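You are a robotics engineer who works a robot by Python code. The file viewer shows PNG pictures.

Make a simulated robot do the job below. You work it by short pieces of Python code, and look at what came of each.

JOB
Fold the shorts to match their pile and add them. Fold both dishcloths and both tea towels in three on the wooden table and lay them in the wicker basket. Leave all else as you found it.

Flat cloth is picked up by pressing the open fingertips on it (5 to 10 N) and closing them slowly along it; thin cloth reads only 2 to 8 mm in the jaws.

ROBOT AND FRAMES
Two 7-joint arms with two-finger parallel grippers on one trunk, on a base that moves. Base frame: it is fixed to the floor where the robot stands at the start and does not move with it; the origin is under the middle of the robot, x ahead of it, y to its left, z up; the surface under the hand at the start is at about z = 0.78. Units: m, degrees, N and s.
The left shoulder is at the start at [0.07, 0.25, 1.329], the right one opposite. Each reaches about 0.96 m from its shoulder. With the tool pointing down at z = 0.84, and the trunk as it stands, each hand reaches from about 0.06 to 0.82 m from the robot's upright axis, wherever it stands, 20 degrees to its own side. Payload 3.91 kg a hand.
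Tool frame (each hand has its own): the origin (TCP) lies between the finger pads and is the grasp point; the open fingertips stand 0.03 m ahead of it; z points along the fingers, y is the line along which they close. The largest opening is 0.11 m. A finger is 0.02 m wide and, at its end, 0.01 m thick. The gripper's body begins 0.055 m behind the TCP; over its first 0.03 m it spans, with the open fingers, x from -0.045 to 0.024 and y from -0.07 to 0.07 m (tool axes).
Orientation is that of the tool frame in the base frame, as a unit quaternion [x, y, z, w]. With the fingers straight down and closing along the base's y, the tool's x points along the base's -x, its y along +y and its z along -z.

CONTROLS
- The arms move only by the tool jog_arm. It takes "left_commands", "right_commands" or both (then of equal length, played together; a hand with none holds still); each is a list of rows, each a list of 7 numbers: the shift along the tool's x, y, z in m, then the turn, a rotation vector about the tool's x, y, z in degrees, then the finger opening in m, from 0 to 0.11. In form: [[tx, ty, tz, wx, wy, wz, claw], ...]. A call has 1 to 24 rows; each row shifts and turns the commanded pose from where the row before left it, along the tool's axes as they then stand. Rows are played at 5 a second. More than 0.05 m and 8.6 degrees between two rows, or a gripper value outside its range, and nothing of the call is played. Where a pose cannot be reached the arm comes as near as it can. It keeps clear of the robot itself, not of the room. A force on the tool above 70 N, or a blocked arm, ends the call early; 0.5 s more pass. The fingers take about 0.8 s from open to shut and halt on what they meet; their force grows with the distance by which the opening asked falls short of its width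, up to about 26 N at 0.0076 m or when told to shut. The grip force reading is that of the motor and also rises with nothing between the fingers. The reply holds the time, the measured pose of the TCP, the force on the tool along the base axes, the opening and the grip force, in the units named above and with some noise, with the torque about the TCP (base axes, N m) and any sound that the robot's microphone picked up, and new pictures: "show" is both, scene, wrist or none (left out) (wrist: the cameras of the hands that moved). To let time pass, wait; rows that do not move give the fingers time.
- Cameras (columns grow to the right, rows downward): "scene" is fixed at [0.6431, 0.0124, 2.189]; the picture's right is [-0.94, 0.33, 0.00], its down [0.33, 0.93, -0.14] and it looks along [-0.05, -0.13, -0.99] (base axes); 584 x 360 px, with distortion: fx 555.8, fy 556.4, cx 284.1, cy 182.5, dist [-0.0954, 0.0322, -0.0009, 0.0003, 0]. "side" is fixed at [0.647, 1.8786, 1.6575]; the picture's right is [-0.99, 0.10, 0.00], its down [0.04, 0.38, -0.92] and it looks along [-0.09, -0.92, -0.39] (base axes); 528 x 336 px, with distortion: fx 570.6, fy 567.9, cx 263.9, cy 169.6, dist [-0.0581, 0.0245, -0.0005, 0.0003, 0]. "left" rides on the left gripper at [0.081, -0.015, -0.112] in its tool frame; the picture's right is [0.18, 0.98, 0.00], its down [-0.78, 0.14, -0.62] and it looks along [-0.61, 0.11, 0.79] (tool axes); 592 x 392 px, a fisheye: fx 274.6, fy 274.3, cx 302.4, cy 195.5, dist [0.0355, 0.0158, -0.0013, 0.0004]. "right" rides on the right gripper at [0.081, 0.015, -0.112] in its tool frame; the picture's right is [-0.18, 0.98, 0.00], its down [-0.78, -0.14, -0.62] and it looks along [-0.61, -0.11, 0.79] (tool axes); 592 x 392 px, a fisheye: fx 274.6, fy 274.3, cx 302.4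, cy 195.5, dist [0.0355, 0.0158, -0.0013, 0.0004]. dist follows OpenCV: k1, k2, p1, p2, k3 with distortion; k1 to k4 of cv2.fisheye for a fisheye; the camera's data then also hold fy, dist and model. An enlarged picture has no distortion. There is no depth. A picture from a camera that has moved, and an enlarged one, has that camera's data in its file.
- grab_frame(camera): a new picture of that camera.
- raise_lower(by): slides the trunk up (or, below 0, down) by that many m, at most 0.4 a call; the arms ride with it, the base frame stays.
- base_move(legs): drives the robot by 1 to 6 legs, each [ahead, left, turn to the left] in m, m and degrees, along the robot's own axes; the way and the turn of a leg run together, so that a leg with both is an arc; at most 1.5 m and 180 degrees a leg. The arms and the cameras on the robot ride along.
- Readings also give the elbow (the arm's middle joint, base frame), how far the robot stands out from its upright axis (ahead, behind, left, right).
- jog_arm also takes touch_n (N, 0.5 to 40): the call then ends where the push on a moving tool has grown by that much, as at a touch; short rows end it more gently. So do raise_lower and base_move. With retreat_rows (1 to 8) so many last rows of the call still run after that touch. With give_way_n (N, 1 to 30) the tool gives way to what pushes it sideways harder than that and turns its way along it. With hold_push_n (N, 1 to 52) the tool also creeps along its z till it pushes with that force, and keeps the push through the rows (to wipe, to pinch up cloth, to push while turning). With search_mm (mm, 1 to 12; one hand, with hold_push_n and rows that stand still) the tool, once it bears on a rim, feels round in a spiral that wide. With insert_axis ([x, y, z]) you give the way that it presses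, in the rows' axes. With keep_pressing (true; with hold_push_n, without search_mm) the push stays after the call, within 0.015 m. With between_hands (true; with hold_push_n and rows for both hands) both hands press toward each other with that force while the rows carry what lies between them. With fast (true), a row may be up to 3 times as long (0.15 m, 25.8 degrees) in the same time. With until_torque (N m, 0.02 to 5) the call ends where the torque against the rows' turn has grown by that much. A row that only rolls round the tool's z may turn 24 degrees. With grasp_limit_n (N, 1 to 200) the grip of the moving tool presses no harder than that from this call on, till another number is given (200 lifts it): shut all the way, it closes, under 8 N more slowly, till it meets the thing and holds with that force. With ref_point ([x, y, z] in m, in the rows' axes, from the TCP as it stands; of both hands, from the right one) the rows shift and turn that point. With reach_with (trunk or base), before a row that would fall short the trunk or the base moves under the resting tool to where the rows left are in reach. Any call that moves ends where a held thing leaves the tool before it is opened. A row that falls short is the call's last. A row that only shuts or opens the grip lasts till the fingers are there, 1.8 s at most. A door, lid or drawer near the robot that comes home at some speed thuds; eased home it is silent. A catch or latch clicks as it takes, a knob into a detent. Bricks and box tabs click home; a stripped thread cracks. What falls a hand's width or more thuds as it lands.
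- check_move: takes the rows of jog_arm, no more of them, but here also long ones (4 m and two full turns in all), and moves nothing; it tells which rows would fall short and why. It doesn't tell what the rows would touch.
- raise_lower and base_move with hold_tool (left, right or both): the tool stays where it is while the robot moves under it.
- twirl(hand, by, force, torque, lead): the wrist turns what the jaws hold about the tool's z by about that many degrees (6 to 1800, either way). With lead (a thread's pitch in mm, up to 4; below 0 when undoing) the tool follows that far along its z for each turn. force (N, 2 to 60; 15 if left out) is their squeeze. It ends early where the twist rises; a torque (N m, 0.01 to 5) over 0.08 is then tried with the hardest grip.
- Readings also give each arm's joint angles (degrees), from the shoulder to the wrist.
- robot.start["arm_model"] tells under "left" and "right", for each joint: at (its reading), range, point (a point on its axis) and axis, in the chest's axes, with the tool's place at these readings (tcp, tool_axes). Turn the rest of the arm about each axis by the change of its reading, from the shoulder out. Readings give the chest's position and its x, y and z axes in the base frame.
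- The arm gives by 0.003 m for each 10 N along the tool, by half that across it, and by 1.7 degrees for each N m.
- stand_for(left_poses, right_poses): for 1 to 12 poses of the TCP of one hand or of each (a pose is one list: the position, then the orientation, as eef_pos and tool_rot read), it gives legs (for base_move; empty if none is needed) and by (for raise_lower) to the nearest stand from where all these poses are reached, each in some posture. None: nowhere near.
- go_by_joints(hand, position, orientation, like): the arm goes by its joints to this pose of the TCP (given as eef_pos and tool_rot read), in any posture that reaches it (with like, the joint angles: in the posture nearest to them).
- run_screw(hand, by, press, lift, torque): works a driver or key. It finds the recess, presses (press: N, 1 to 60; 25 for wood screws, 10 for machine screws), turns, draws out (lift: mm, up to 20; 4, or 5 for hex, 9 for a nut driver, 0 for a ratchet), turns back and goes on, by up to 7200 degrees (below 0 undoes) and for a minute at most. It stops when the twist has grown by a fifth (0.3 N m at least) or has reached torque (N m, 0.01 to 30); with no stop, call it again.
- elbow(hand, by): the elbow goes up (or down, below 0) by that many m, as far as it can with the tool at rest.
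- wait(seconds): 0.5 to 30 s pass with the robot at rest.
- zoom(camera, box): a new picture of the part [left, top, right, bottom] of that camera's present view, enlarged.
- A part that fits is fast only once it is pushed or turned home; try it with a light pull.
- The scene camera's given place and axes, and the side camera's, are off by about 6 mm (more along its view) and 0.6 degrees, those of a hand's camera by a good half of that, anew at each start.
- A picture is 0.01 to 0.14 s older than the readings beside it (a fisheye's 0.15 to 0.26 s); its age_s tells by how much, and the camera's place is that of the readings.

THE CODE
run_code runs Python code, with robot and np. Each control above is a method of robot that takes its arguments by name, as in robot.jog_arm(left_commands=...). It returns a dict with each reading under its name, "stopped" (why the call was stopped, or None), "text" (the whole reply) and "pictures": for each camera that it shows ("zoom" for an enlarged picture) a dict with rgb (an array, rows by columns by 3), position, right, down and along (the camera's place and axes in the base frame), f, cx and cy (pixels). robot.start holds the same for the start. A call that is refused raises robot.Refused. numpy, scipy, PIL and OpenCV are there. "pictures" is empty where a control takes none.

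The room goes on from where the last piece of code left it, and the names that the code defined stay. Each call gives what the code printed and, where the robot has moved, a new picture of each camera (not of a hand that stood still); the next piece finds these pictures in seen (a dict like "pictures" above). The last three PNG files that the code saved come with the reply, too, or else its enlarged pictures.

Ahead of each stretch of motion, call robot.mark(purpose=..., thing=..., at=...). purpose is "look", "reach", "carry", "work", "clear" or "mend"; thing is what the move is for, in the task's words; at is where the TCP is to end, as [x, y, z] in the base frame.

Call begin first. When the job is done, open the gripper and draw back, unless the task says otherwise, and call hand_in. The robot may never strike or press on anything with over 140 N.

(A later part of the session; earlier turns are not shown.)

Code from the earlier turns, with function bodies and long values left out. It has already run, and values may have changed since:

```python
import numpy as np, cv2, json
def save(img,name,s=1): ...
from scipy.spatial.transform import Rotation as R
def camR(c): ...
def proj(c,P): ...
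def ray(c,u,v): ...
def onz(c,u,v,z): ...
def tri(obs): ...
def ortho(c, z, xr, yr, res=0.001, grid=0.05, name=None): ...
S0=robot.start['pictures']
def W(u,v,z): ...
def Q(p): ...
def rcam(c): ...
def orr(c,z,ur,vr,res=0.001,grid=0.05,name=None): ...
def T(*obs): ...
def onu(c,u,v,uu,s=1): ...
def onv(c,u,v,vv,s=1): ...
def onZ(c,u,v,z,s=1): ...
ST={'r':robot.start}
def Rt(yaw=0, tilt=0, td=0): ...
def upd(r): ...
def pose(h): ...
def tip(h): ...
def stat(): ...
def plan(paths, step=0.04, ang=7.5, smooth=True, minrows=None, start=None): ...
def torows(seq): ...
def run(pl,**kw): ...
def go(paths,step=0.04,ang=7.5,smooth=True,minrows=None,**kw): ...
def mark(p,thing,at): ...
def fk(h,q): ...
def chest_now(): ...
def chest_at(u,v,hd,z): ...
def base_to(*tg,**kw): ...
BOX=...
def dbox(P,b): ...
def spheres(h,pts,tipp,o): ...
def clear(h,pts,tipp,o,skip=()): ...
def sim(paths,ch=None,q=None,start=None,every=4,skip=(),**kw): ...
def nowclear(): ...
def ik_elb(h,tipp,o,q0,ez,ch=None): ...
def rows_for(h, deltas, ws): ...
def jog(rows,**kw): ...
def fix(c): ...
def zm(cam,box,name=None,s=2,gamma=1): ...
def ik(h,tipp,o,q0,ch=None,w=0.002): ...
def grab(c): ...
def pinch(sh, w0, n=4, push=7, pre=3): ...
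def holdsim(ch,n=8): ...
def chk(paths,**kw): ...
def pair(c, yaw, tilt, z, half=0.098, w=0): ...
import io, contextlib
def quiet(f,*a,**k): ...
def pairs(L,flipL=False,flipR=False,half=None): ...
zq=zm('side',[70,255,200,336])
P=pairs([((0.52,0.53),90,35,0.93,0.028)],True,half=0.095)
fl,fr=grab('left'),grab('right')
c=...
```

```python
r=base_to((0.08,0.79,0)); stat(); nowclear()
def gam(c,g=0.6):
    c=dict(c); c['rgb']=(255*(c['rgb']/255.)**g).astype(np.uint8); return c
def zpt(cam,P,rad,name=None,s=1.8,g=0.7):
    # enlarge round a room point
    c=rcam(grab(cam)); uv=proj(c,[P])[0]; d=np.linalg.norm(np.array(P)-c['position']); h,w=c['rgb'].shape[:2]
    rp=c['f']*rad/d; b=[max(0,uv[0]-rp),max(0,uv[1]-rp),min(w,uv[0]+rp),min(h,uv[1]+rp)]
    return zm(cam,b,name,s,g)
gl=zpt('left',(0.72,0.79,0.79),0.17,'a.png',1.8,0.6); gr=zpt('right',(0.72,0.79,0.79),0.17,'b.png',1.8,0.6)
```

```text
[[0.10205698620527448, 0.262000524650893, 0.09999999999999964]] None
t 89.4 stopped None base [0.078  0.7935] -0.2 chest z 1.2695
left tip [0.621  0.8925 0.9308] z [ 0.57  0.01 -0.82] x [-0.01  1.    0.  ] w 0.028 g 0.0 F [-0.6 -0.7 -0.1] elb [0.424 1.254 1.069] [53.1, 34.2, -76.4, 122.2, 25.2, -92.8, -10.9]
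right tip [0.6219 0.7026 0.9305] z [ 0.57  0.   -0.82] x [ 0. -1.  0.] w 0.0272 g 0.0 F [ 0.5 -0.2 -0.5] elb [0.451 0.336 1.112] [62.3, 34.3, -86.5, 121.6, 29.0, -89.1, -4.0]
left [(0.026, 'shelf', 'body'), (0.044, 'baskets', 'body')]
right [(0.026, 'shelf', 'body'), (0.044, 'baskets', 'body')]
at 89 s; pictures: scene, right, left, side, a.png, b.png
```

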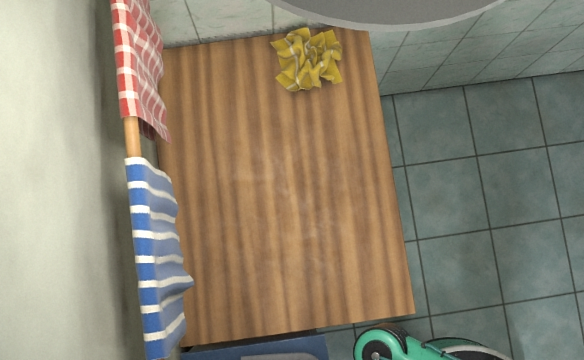

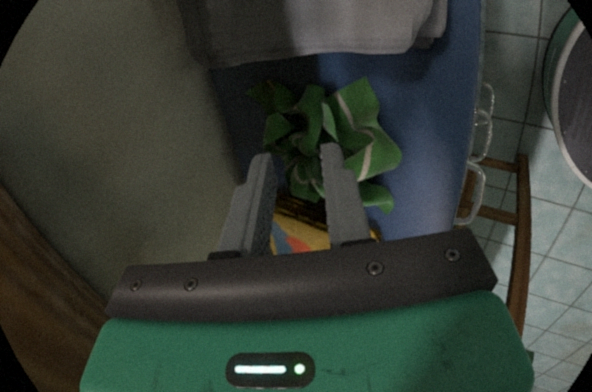

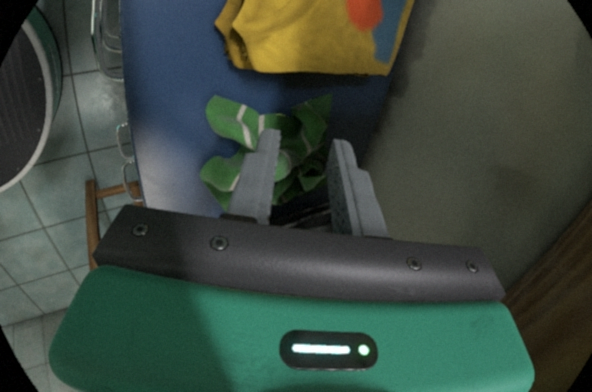

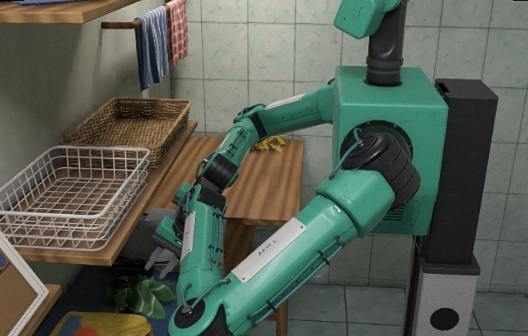

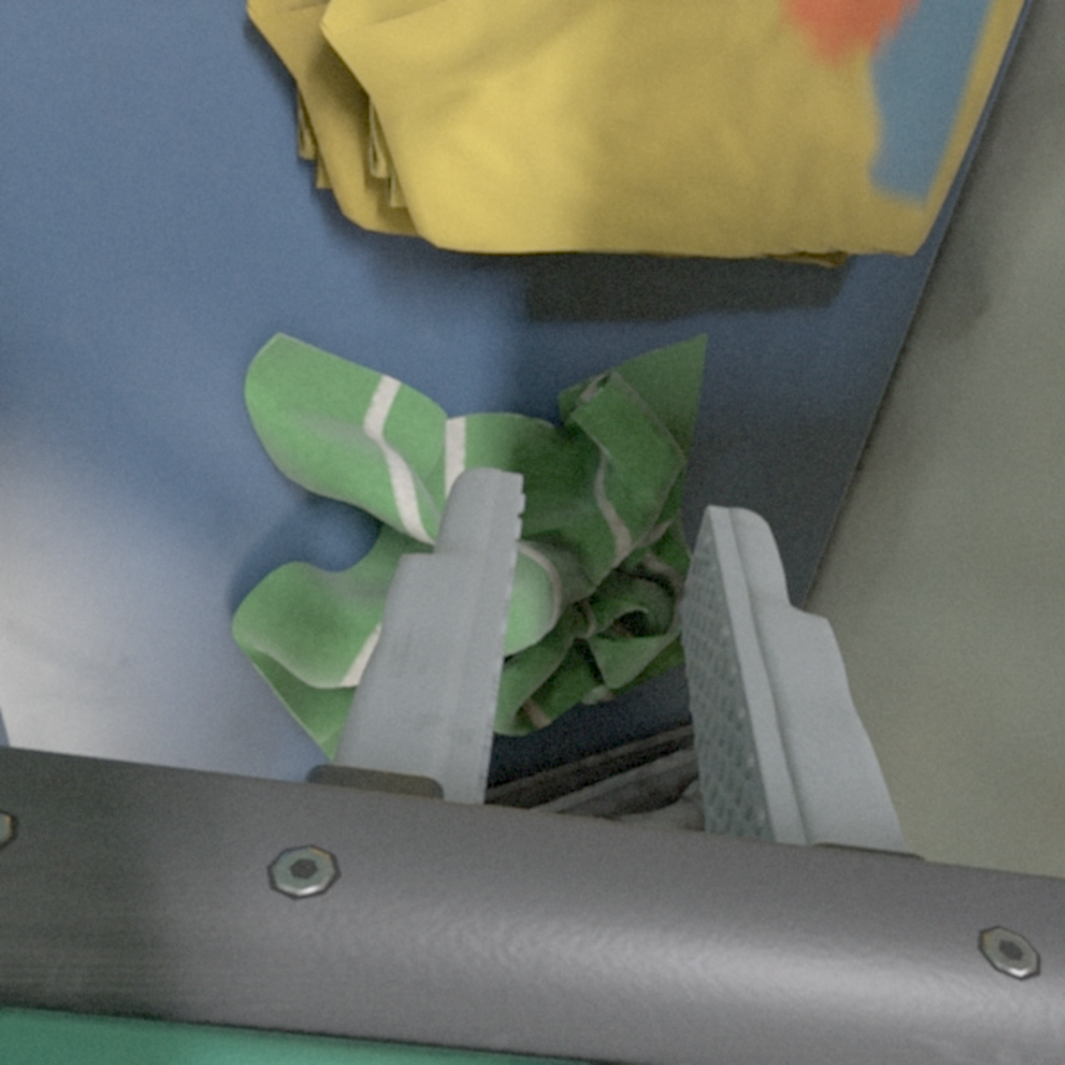

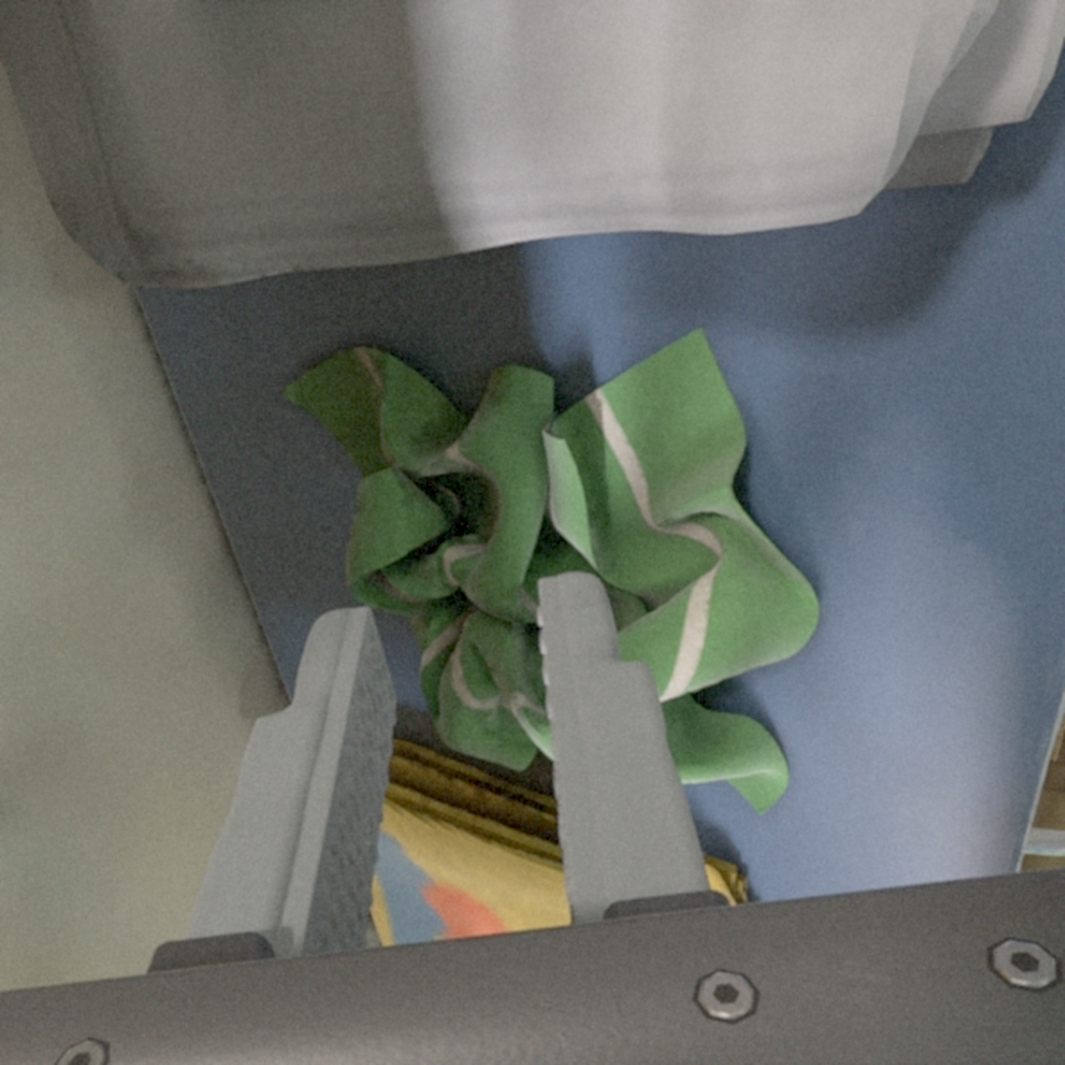

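```python
s=1.8
print('FL corner',T((gl,279,334,s),(gr,762,812,s)))
print('FL lobe front',T((gl,247,375,s),(gr,788,770,s)))
print('mid lobe',T((gl,234,630,s),(gr,818,605,s)))
for z in (0.78,0.785): print(z,'FR',onZ(gr,698,330,z,s),onZ(gr,745,440,z,s),onZ(gr,595,392,z,s),'FL',onZ(gl,279,334,z,s))
orr(gam(gl),0.782,(0.56,0.86),(0.67,0.97),res=0.0004,grid=0.02,name='a.png'); orr(gam(gr),0.782,(0.56,0.86),(0.67,0.97),res=0.0004,grid=0.02,name='b.png');
zm('side',[130,272,185,322],'c.png',2,0.7);
```

```text
FL corner (array([0.6222, 0.8797, 0.7796]), array([0.0026, 0.0026]))
FL lobe front (array([0.6164, 0.8643, 0.7687]), array([0.0024, 0.0024]))
mid lobe (array([0.6061, 0.7833, 0.7775]), array([0.0024, 0.0024]))
0.78 FR [0.6469 0.6975 0.78  ] [0.6326 0.7292 0.78  ] [0.683  0.7162 0.78  ] FL [0.6193 0.8801 0.78  ]
0.785 FR [0.6446 0.6961 0.785 ] [0.6306 0.7272 0.785 ] [0.68   0.7144 0.785 ] FL [0.6175 0.8819 0.785 ]
at 89 s; pictures: a.png, b.png, c.png
```

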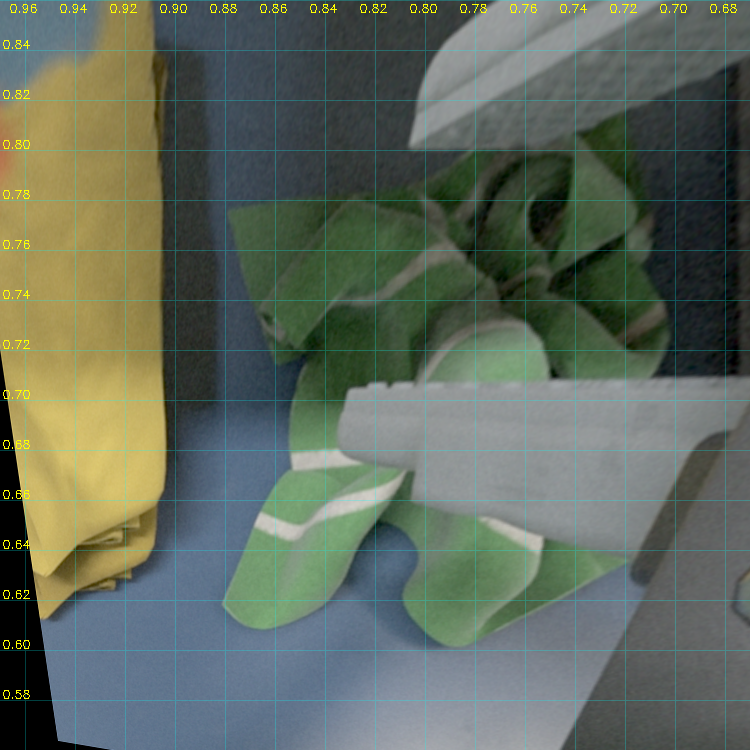

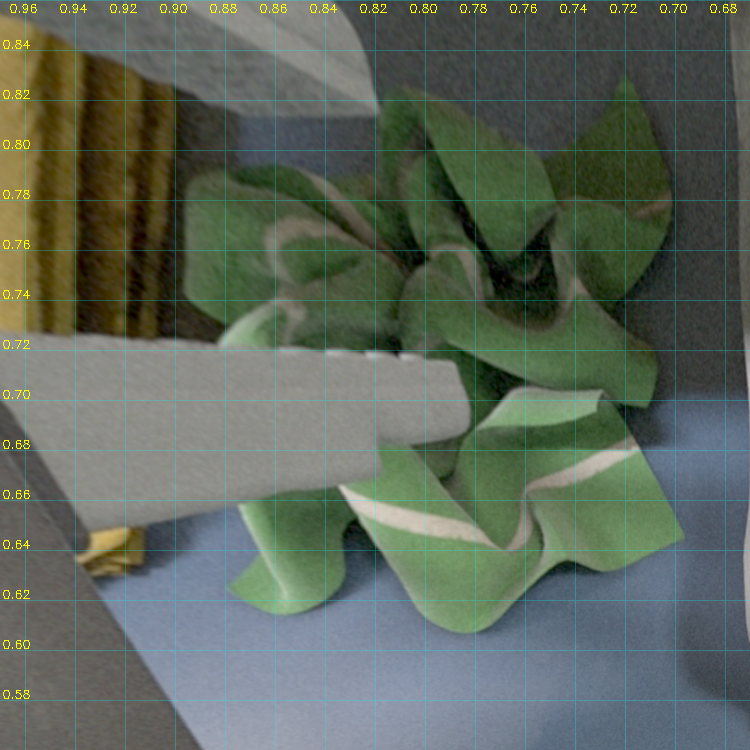

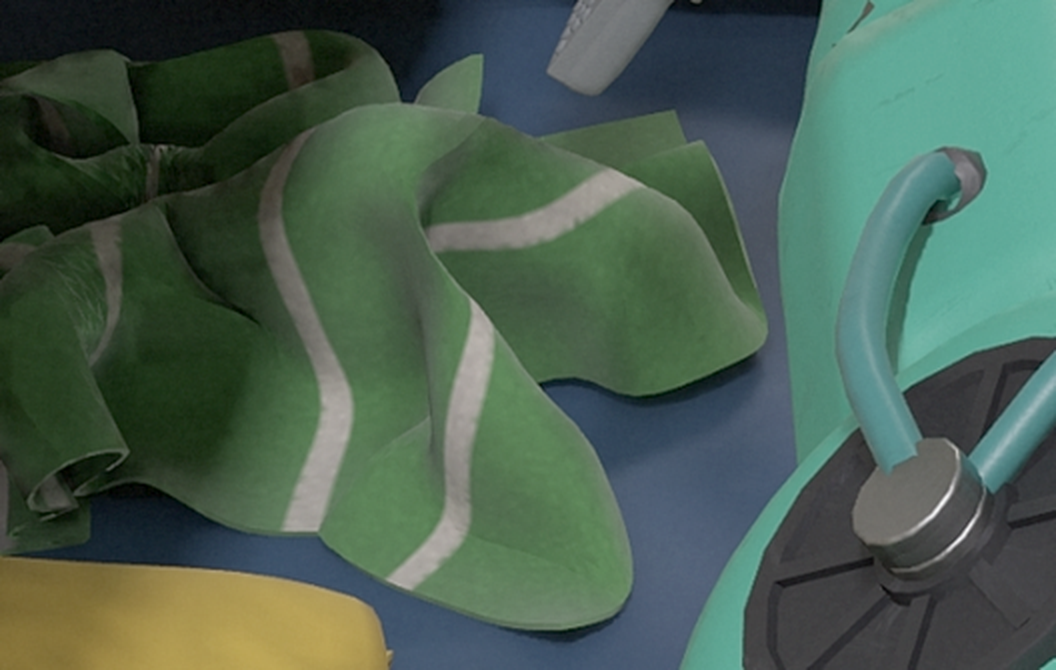

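```python
OL=Rt(-110,8,-110); OR=Rt(115,8,115)
print(OL.apply([0,0,1]),OL.apply([1,0,0]),OR.apply([0,0,1]),OR.apply([1,0,0]))
P={'left':[((0.612,0.875,0.86),Rt(-100,20,-20),0.028),((0.630,0.860,0.812),OL,0.028)],'right':[((0.63,0.712,0.86),Rt(102,20,20),0.027),((0.660,0.720,0.808),OR,0.026)]}
sim(P,every=2,step=0.02); t=chk(P); print(t)
if 'every row' in t:
    mark('reach','green dishcloth',(0.63,0.86,0.81))
    go(P,step=0.025); stat(); nowclear()
    fl,fr=grab('left'),grab('right')
    gl=zpt('left',(0.63,0.86,0.78),0.07,'a.png',1.6,0.7); gr=zpt('right',(0.66,0.72,0.78),0.07,'b.png',1.6,0.7)
```

```text
[-0.0476 -0.1308 -0.9903] [ 0.3387  0.9305 -0.1392] [-0.0588  0.1261 -0.9903] [ 0.4185 -0.8975 -0.1392]
l 0 [0.62 0.89 0.93] e0.000 elb [0.42 1.25 1.07] [ 53  34 -76 121  25 -92 -11] (0.026, 'shelf', 'body')
l 2 [0.61 0.88 0.89] e0.000 elb [0.42 1.25 1.06] [ 52  34 -76 117  33 -86 -18] (0.051, 'shelf', 'wrist')
l 4 [0.61 0.88 0.86] e0.000 elb [0.42 1.25 1.06] [ 51  34 -76 112  41 -81 -26] (0.029, 'shelf', 'wrist')
l 6 [0.62 0.87 0.83] e0.000 elb [0.43 1.23 1.06] [ 52  31 -76 103  53 -80 -37] (0.005, 'shelf', 'wrist')
l 8 [0.63 0.86 0.81] e0.000 elb [0.45 1.2  1.06] [ 54  26 -75  91  64 -82 -50] (0.014, 'shelf', 'wrist')
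left worst (0.005, 'shelf', 'wrist', 6)
r 0 [0.62 0.7  0.93] e0.000 elb [0.45 0.33 1.11] [ 62  34 -86 121  29 -89  -4] (0.026, 'shelf', 'body')
r 2 [0.62 0.71 0.89] e0.000 elb [0.45 0.33 1.11] [ 61  35 -87 116  37 -81 -13] (0.04, 'shelf', 'wrist')
r 4 [0.63 0.71 0.86] e0.000 elb [0.45 0.34 1.1 ] [ 61  34 -87 109  46 -74 -24] (0.013, 'shelf', 'wrist')
r 6 [0.64 0.72 0.83] e0.000 elb [0.46 0.35 1.1 ] [ 62  31 -86  98  60 -73 -40] (-0.003, 'shelf', 'wrist')
r 8 [0.66 0.72 0.81] e0.000 elb [0.47 0.39 1.1 ] [ 62  26 -85  84  72 -76 -57] (-0.0, 'shelf', 'fore')
right worst (-0.003, 'shelf', 'wrist', 6)
every row is in reach
t 91.2 stopped None base [0.0782 0.7937] -0.2 chest z 1.2696
left tip [0.6307 0.8613 0.8117] z [-0.05 -0.14 -0.99] x [ 0.34  0.93 -0.14] w 0.028 g 0.1 F [-0.2  0.4  0.5] elb [0.446 1.208 1.059] [54.1, 26.8, -75.9, 91.8, 64.3, -81.9, -49.1]
right tip [0.6611 0.7221 0.808 ] z [-0.06  0.12 -0.99] x [ 0.41 -0.9  -0.14] w 0.0272 g 0.1 F [-0.4  0.1  0.3] elb [0.475 0.388 1.102] [62.8, 26.0, -86.4, 85.2, 72.6, -75.2, -55.5]
left [(0.012, 'shelf', 'wrist'), (0.032, 'baskets', 'wrist')]
right [(-0.003, 'shelf', 'fore'), (0.016, 'baskets', 'fore')]
at 91 s; pictures: scene, right, left, side, a.png, b.png
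```

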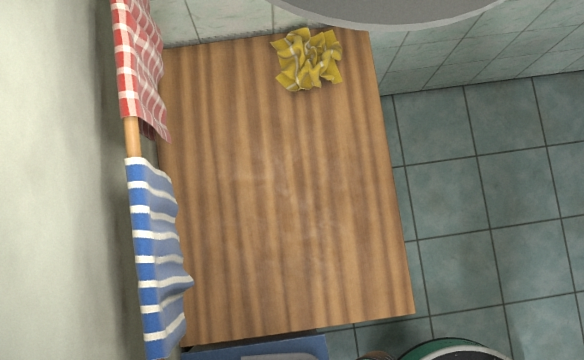

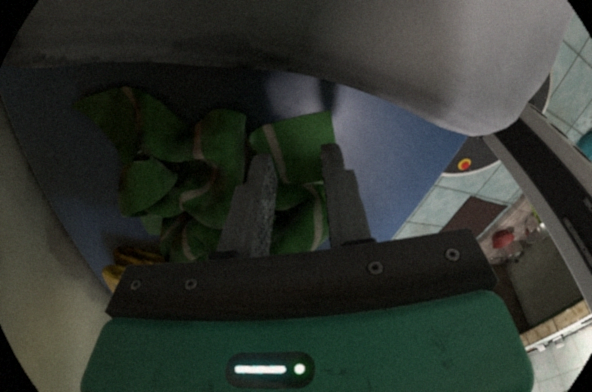

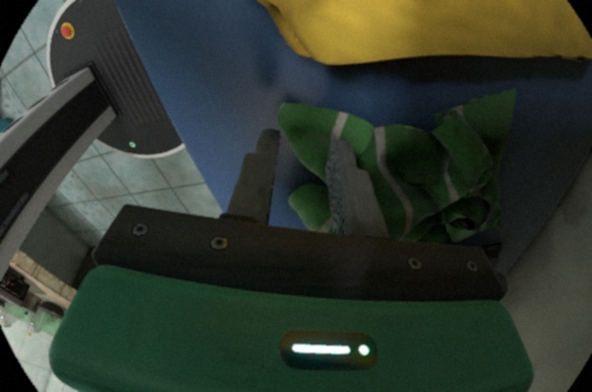

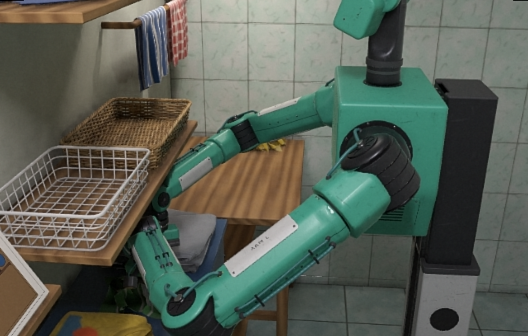

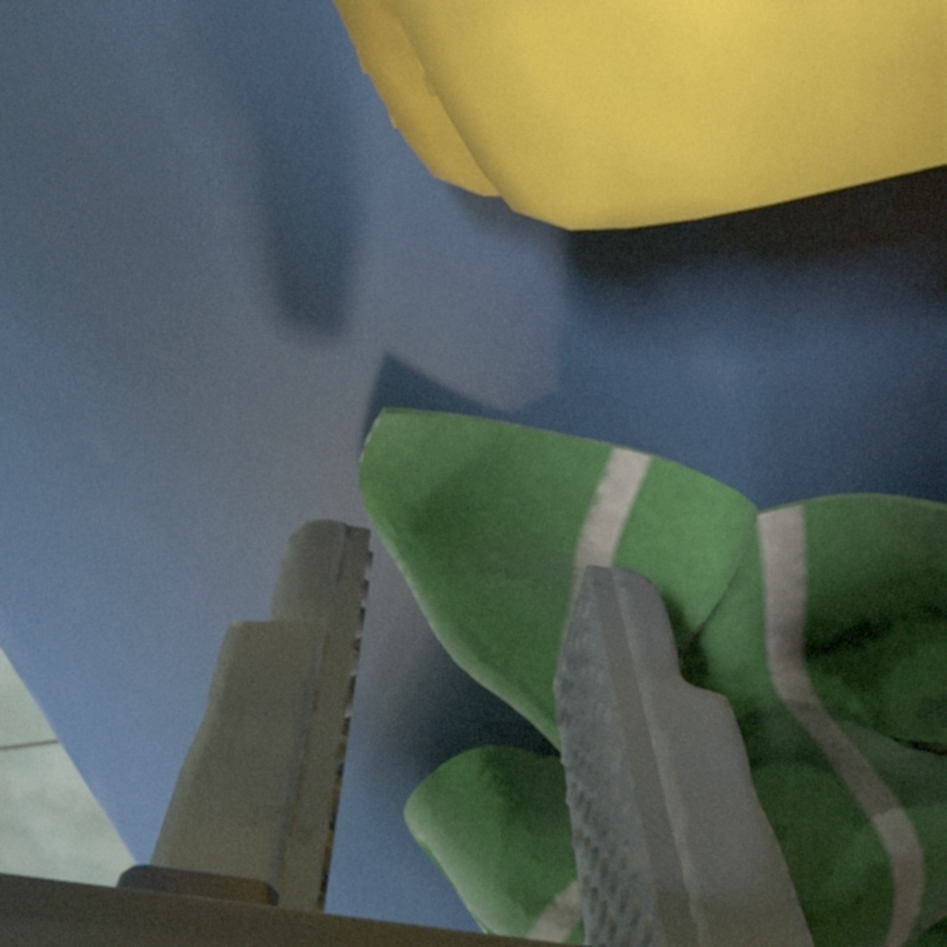

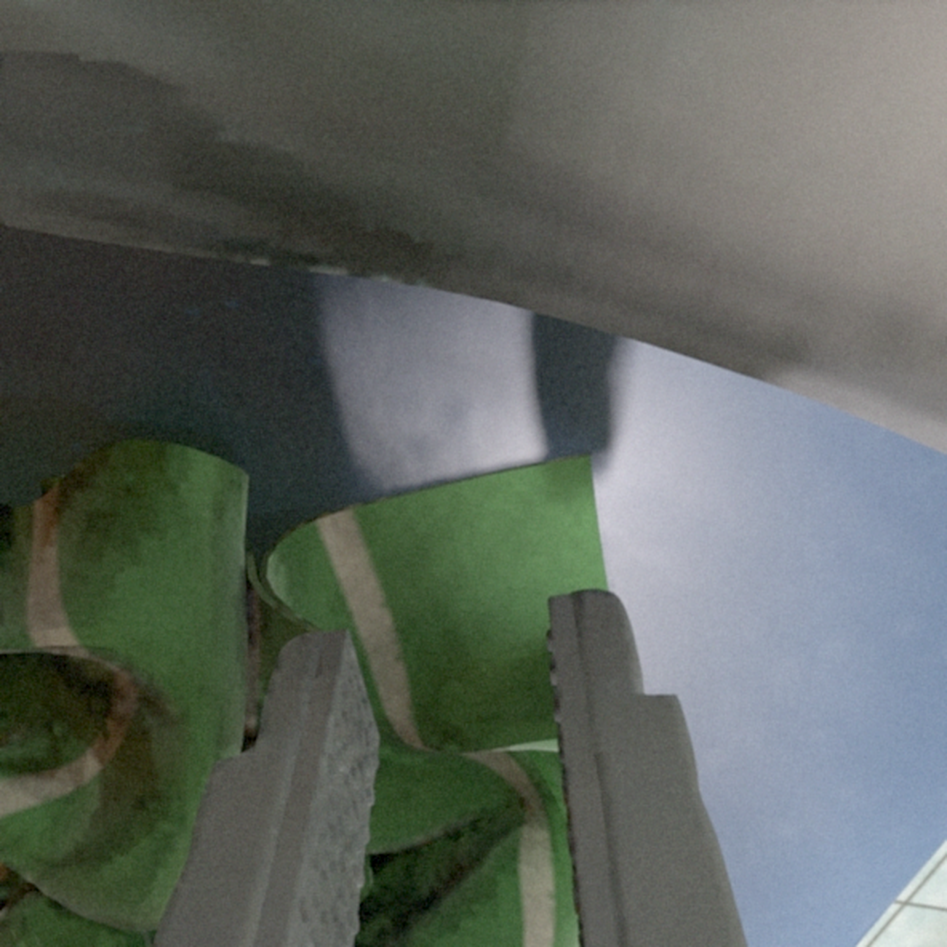

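```python
def foot(c,tp,o,w,name,s=1.6,g=0.7,extra=()):
    im=cv2.resize((255*(c['rgb']/255.)**g).astype(np.uint8),None,fx=s,fy=s,interpolation=cv2.INTER_CUBIC); rc=rcam(c)
    for sg in (1,-1):
        pts=[np.array(tp)+o.apply([x,sg*y,0]) for x,y in ((0.01,w/2),(0.01,w/2+0.01),(-0.01,w/2+0.01),(-0.01,w/2))]
        cv2.polylines(im,[np.round((proj(rc,pts)+0.5)*s).astype(np.int32)],True,(255,0,255),2)
    for e in extra: cv2.circle(im,tuple(np.round((proj(rc,[e])[0]+0.5)*s).astype(int).tolist()),5,(255,0,0),2)
    save(im,name)
s=1.6
print('FL',[onZ(gl,385,408,z,s) for z in (0.78,0.79)],'shadow',onZ(gl,386,354,0.78,s),'FR',onZ(gr,590,456,0.781,s))
foot(gl,(0.632,0.862,0.781),OL,0.028,'a.png'); foot(gr,(0.661,0.716,0.781),OR,0.026,'b.png')
def simok(paths,thr=0.015,skip=(),show=False,**kw):
    f=io.StringIO()
    with contextlib.redirect_stdout(f): sim(paths,every=3,skip=skip,**kw)
    txt=f.getvalue(); ws=[l for l in txt.splitlines() if 'worst' in l]
    print(txt if show else ' | '.join(ws))
    ok=all(float(l.split('(')[1].split(',')[0])>=thr for l in ws)
    t=chk(paths,**kw)
    if 'every row' not in t: print(t); ok=False
    if not ok: print('NOT OK'); 
    if not ok and not show: print(txt)
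    return ok
```

```text
FL [array([0.62  , 0.8832, 0.78  ]), array([0.6218, 0.888 , 0.79  ])] shadow [0.6221 0.8915 0.78  ] FR [0.6456 0.7021 0.781 ]
at 91 s; pictures: a.png, b.png
```

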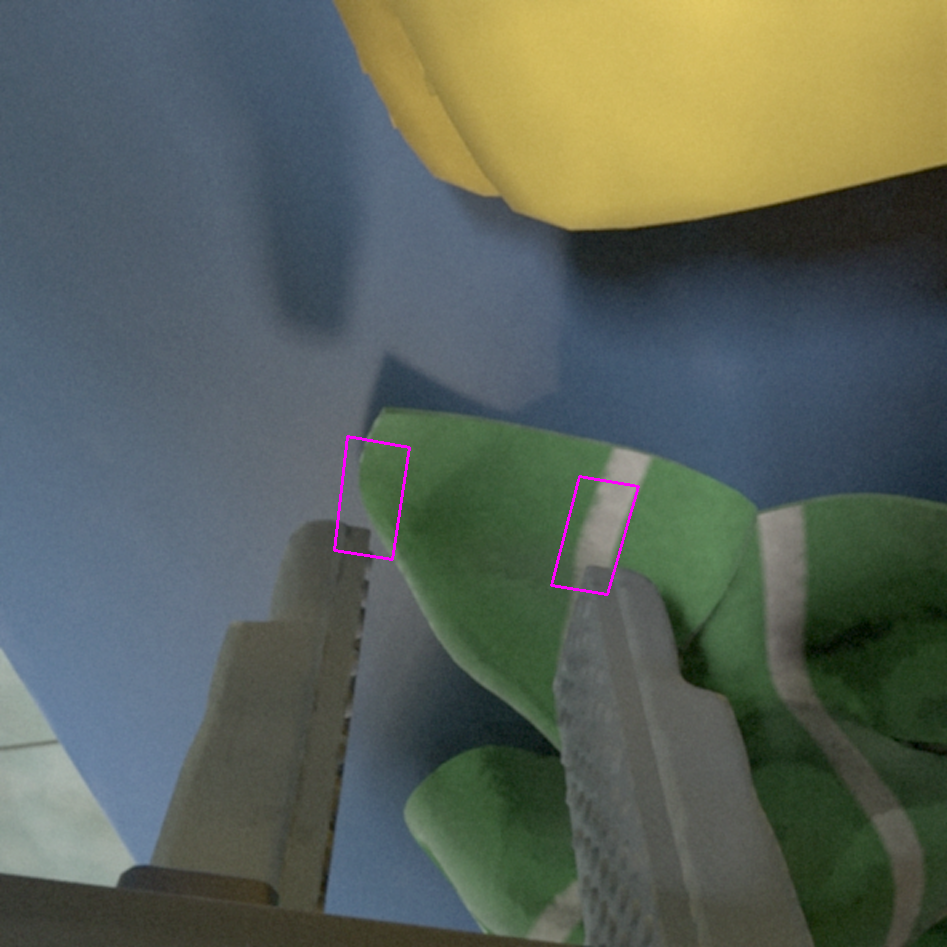

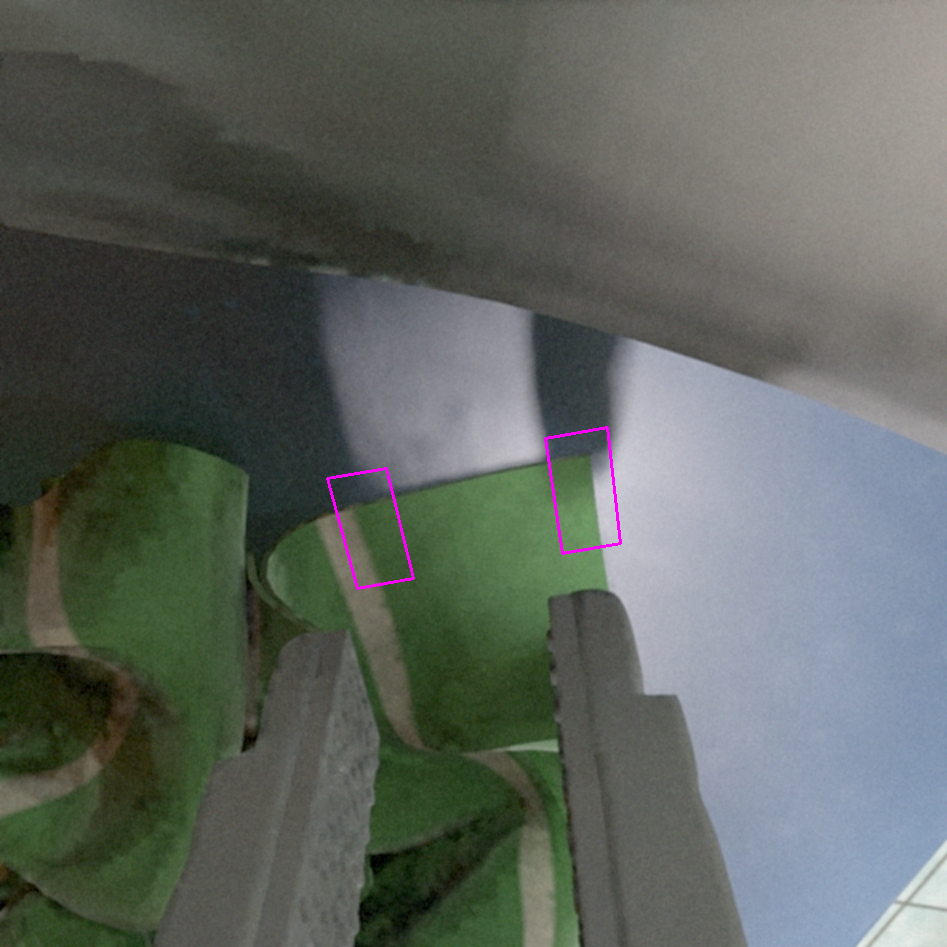

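```python
mark('work','green dishcloth',(0.635,0.868,0.81))
go({'left':[((0.634,0.864,0.795),OL,0.028),((0.634,0.864,0.783),OL,0.028)],'right':[((0.661,0.724,0.795),OR,0.027),((0.661,0.724,0.783),OR,0.027)]},step=0.02)
r=pinch({'left':(0,0,0),'right':(0,0,0)},{'left':0.028,'right':0.027},n=4,push=6.5,pre=3); stat()
gl=zpt('left',(0.63,0.86,0.78),0.06,'a.png',1.3,0.7); gr=zpt('right',(0.66,0.72,0.78),0.06,'b.png',1.3,0.7)
```

```text
t 99.6 stopped None base [0.0782 0.7937] -0.2 chest z 1.2692
left tip [0.6336 0.8639 0.7803] z [-0.04 -0.13 -0.99] x [ 0.34  0.93 -0.13] w 0.0 g 14.8 F [-0.2  0.9  7. ] elb [0.442 1.202 1.048] [52.4, 25.7, -77.0, 88.1, 62.2, -79.3, -50.9]
right tip [0.6611 0.7244 0.7815] z [-0.05  0.13 -0.99] x [ 0.43 -0.89 -0.14] w 0.0 g 11.8 F [-0.4  0.2  5. ] elb [0.474 0.395 1.092] [61.3, 24.9, -87.7, 82.5, 71.5, -72.3, -57.1]
at 100 s; pictures: scene, right, left, side, a.png, b.png
```

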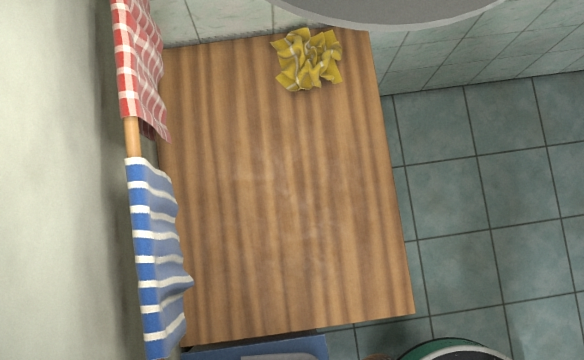

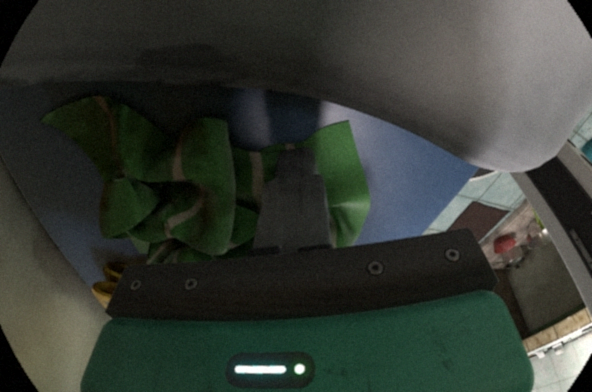

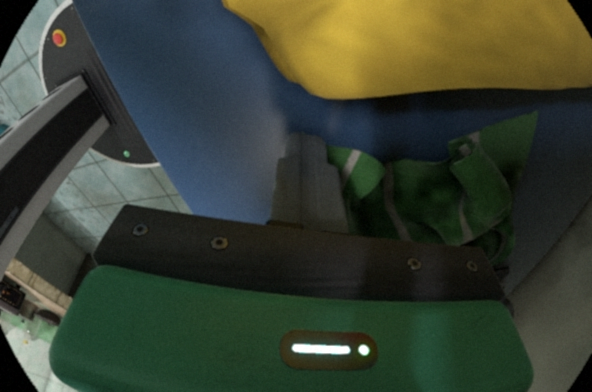

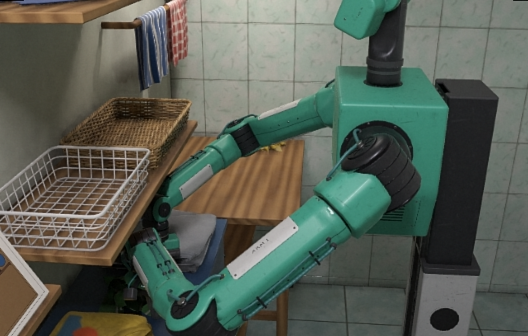

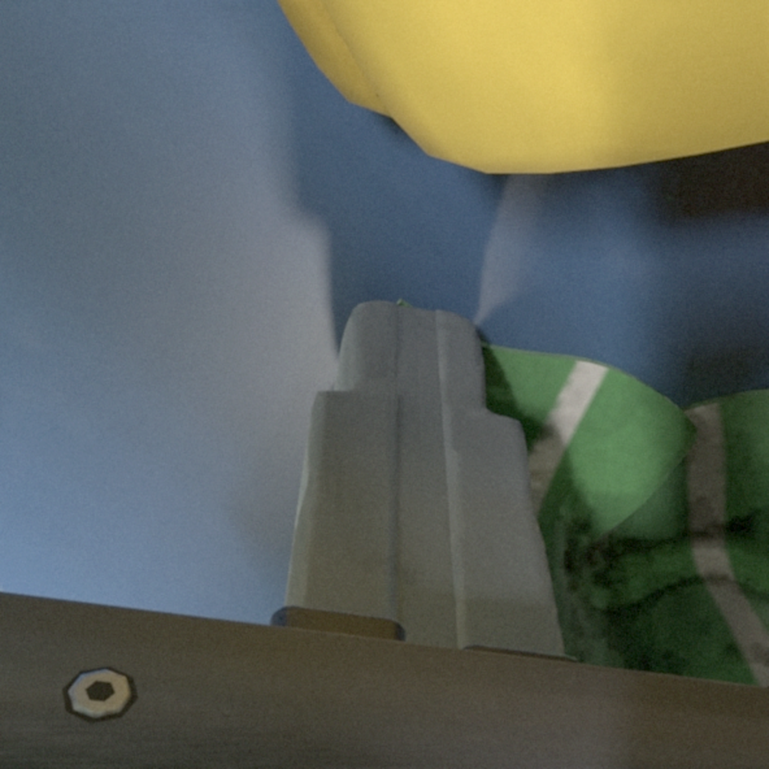

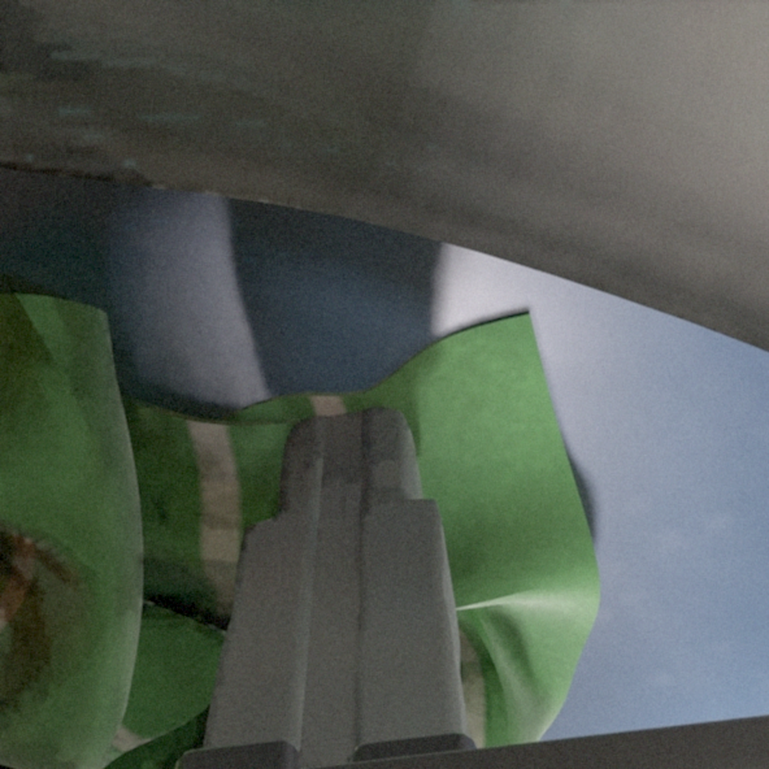

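```python
print(r['left_wrist_torque'],r['right_wrist_torque'])
s=1.3
c0=onZ(gr,529,312,0.781,s); c1=onZ(gr,440,340,0.781,s); c2=onZ(gr,580,490,0.781,s); print(c0,c1,c2)
e1=(c1-c0)/np.linalg.norm(c1-c0); e2=(c2-c0)/np.linalg.norm(c2-c0); print(np.degrees(np.arctan2(e1[1],e1[0])),np.degrees(np.arctan2(e2[1],e2[0])))
ctr=c0+0.023*e1+0.014*e2; print(ctr)
OR=Rt(115)
foot(gr,ctr,OR,0.024,'b.png')
# where the closed fingertips are drawn against where they are seen
foot(gl,tip('left'),pose('left')[1],0.0,'a.png')
```

```text
[0.02, -0.04, 0.02] [0.05, -0.09, 0.0]
[0.6431 0.6942 0.781 ] [0.6553 0.7026 0.781 ] [0.6195 0.7267 0.781 ]
34.642473149858176 126.02989841197846
[0.6538 0.7186 0.781 ]
at 100 s; pictures: b.png, a.png
```

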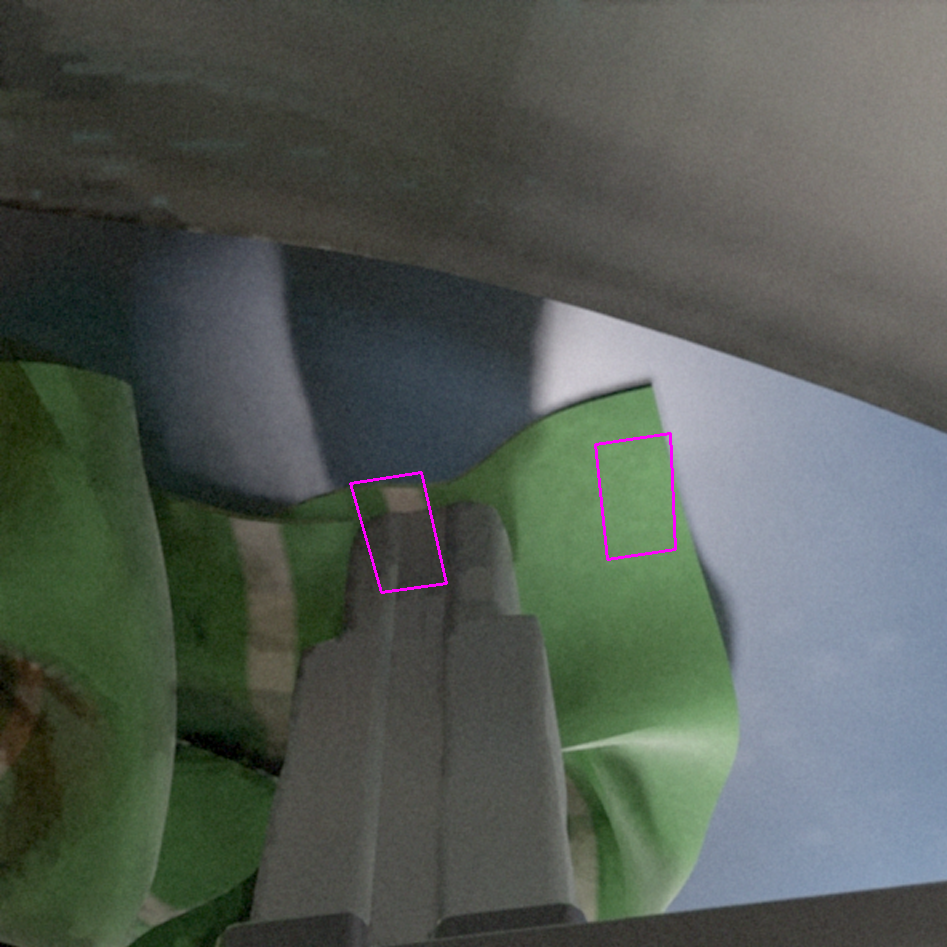

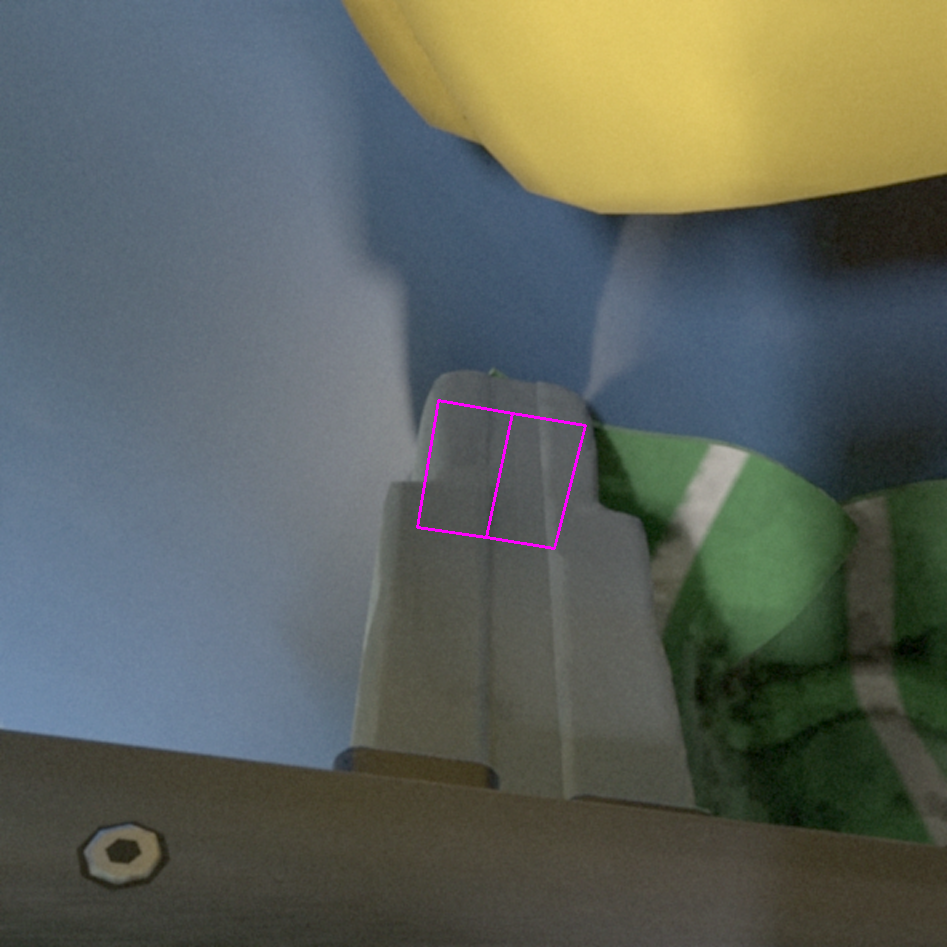

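```python
CO={'left':np.zeros(3),'right':np.zeros(3)}
for h,c,uv in (('left',gl,(520/1.6,378/1.6)),('right',gr,(352/1.3,411/1.3))):
    o=pose(h)[1]; Pm=tip(h)+o.apply([0.01,0,0]); D=Q(ray(c,*uv)); p=Q(c['position']); Pr=p+D*((Pm-p)@D)
    CO[h]=o.inv().apply(Pm-Pr); print(h,CO[h])
def fixh(c,h):
    c=dict(c); c['position']=np.array(c['position'])+R.from_quat(ST['r'][h+'_tool_rot']).apply(CO[h]); return c
def zm(cam,box,name=None,s=2,gamma=1):
    z=fix(robot.zoom(camera=cam,box=[int(b) for b in box])['pictures']['zoom'])
    if cam in CO: z=fixh(z,cam)
    if name: save(255*(z['rgb']/255.)**gamma,name,s)
    return z
def grab(c):
    z=fix(robot.grab_frame(camera=c)['pictures'][c]); return fixh(z,c) if c in CO else z
gr0=fixh(gr,'right')
mark('mend','green dishcloth',(0.654,0.717,0.825))
go({'right':[((0.660,0.723,0.79),Rt(115,4,115),0.012),((0.654,0.718,0.795),Rt(115),0.026)]},step=0.01); stat(); nowclear()
TQ0={h:np.array(ST['r'][h+'_wrist_torque']) for h in CO}
gr=zpt('right',(0.65,0.715,0.78),0.06); foot(gr,(0.654,0.718,0.781),Rt(115),0.026,'b.png')
```

```text
left [-0.0041 -0.0004 -0.0019]
right [0.0031 0.002  0.0018]
t 100.6 stopped None base [0.0782 0.7937] -0.2 chest z 1.2694
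left tip [0.6337 0.8639 0.7803] z [-0.04 -0.13 -0.99] x [ 0.34  0.93 -0.13] w 0.0 g 15.2 F [-0.5  0.7  6.7] elb [0.442 1.202 1.048] [52.4, 25.7, -77.0, 88.2, 62.3, -79.3, -50.8]
right tip [0.653  0.7174 0.7922] z [-0.01  0.   -1.  ] x [ 0.42 -0.91 -0.01] w 0.026 g 0.1 F [-0.4  0.2 -0.3] elb [0.481 0.399 1.103] [63.5, 24.2, -90.5, 86.2, 66.4, -77.4, -50.0]
left [(0.04, 'shelf', 'fore'), (0.06, 'baskets', 'fore')]
right [(0.009, 'shelf', 'fore'), (0.027, 'baskets', 'fore')]
at 101 s; pictures: scene, right, side, b.png
```

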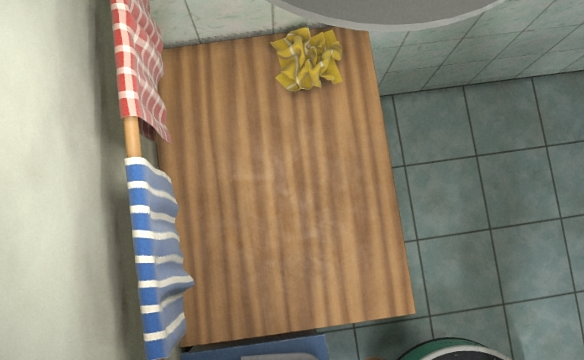

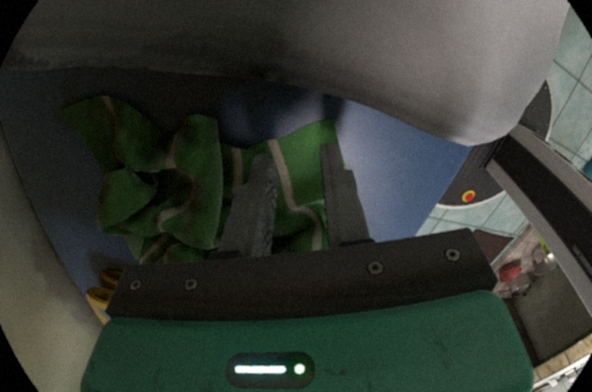

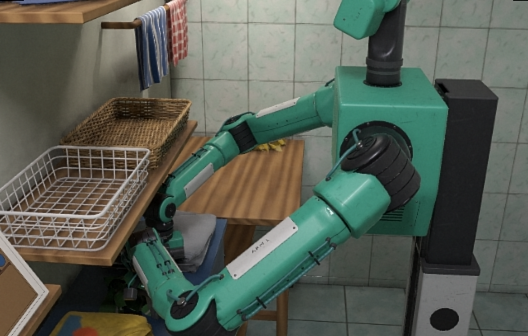

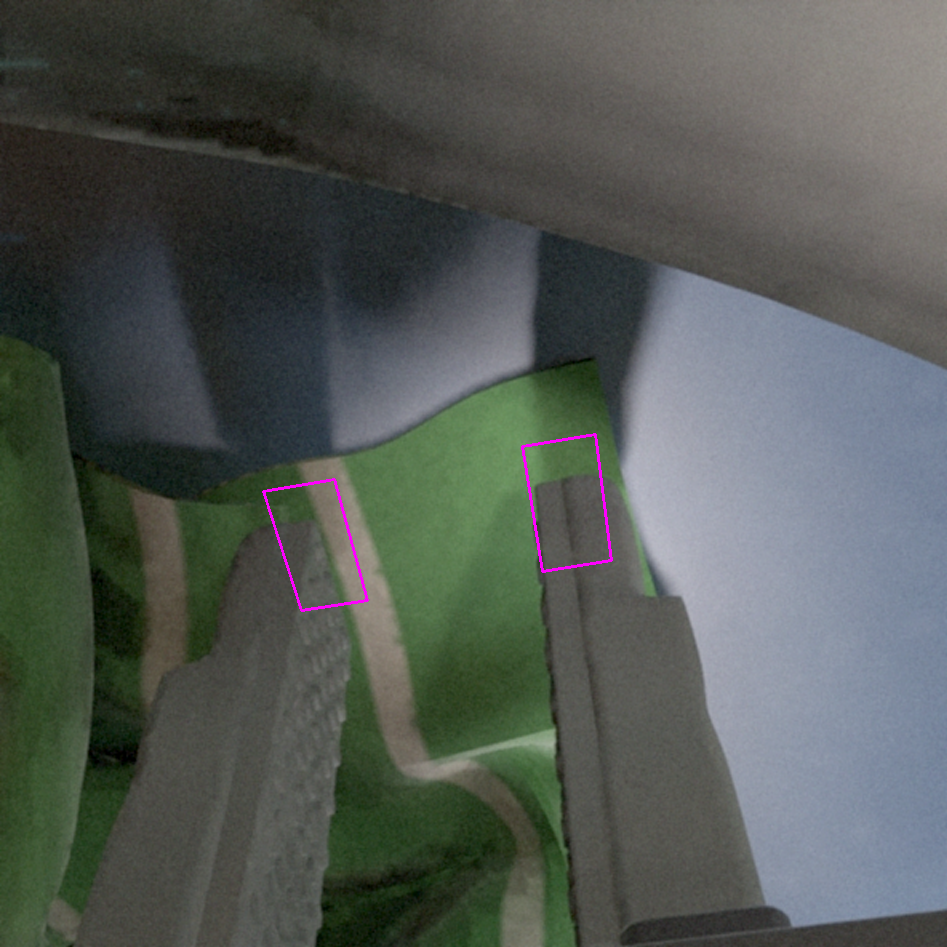

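```python
F0={h:np.array(ST['r'][h+'_ft_force']) for h in CO}
def cop(h):
    r=ST['r']; Rb=R.from_quat(r[h+'_tool_rot']); F=Rb.inv().apply(np.array(r[h+'_ft_force'])-F0[h]); Tq=Rb.inv().apply(np.array(r[h+'_wrist_torque'])-TQ0[h])
    # torque = r x F with r=(x,y,0.03)
    y=(Tq[0]+0.03*F[1])/F[2]; x=(0.03*F[0]-Tq[1])/F[2]; print(h,'F',np.round(F,1),'T',np.round(Tq,3),'cop x,y',round(x,4),round(y,4)); return y
go({'right':[((0.651,0.713,0.782),Rt(115),0.024)]},step=0.012)
r=jog({'right':rows_for('right',[(0,0,0)]*5,[0.024]*5)},hold_push_n=9); stat(); cop('right')
```

```text
t 102.7 stopped None base [0.0781 0.7937] -0.2 chest z 1.2693
left tip [0.6335 0.8638 0.7803] z [-0.04 -0.13 -0.99] x [ 0.34  0.93 -0.13] w 0.0 g 14.5 F [-0.2  0.6  7.2] elb [0.442 1.202 1.048] [52.4, 25.7, -77.0, 88.0, 62.2, -79.2, -50.9]
right tip [0.6512 0.7132 0.7802] z [ 0. -0. -1.] x [ 0.43 -0.9   0.01] w 0.023 g 0.0 F [-1.1 -0.   7.9] elb [0.478 0.399 1.098] [62.6, 24.3, -91.1, 85.7, 65.0, -76.4, -50.4]
right F [-0.1  0.8 -8.2] T [ 0.141 -0.067 -0.009] cop x,y -0.008 -0.02
at 103 s; pictures: scene, right, side
```

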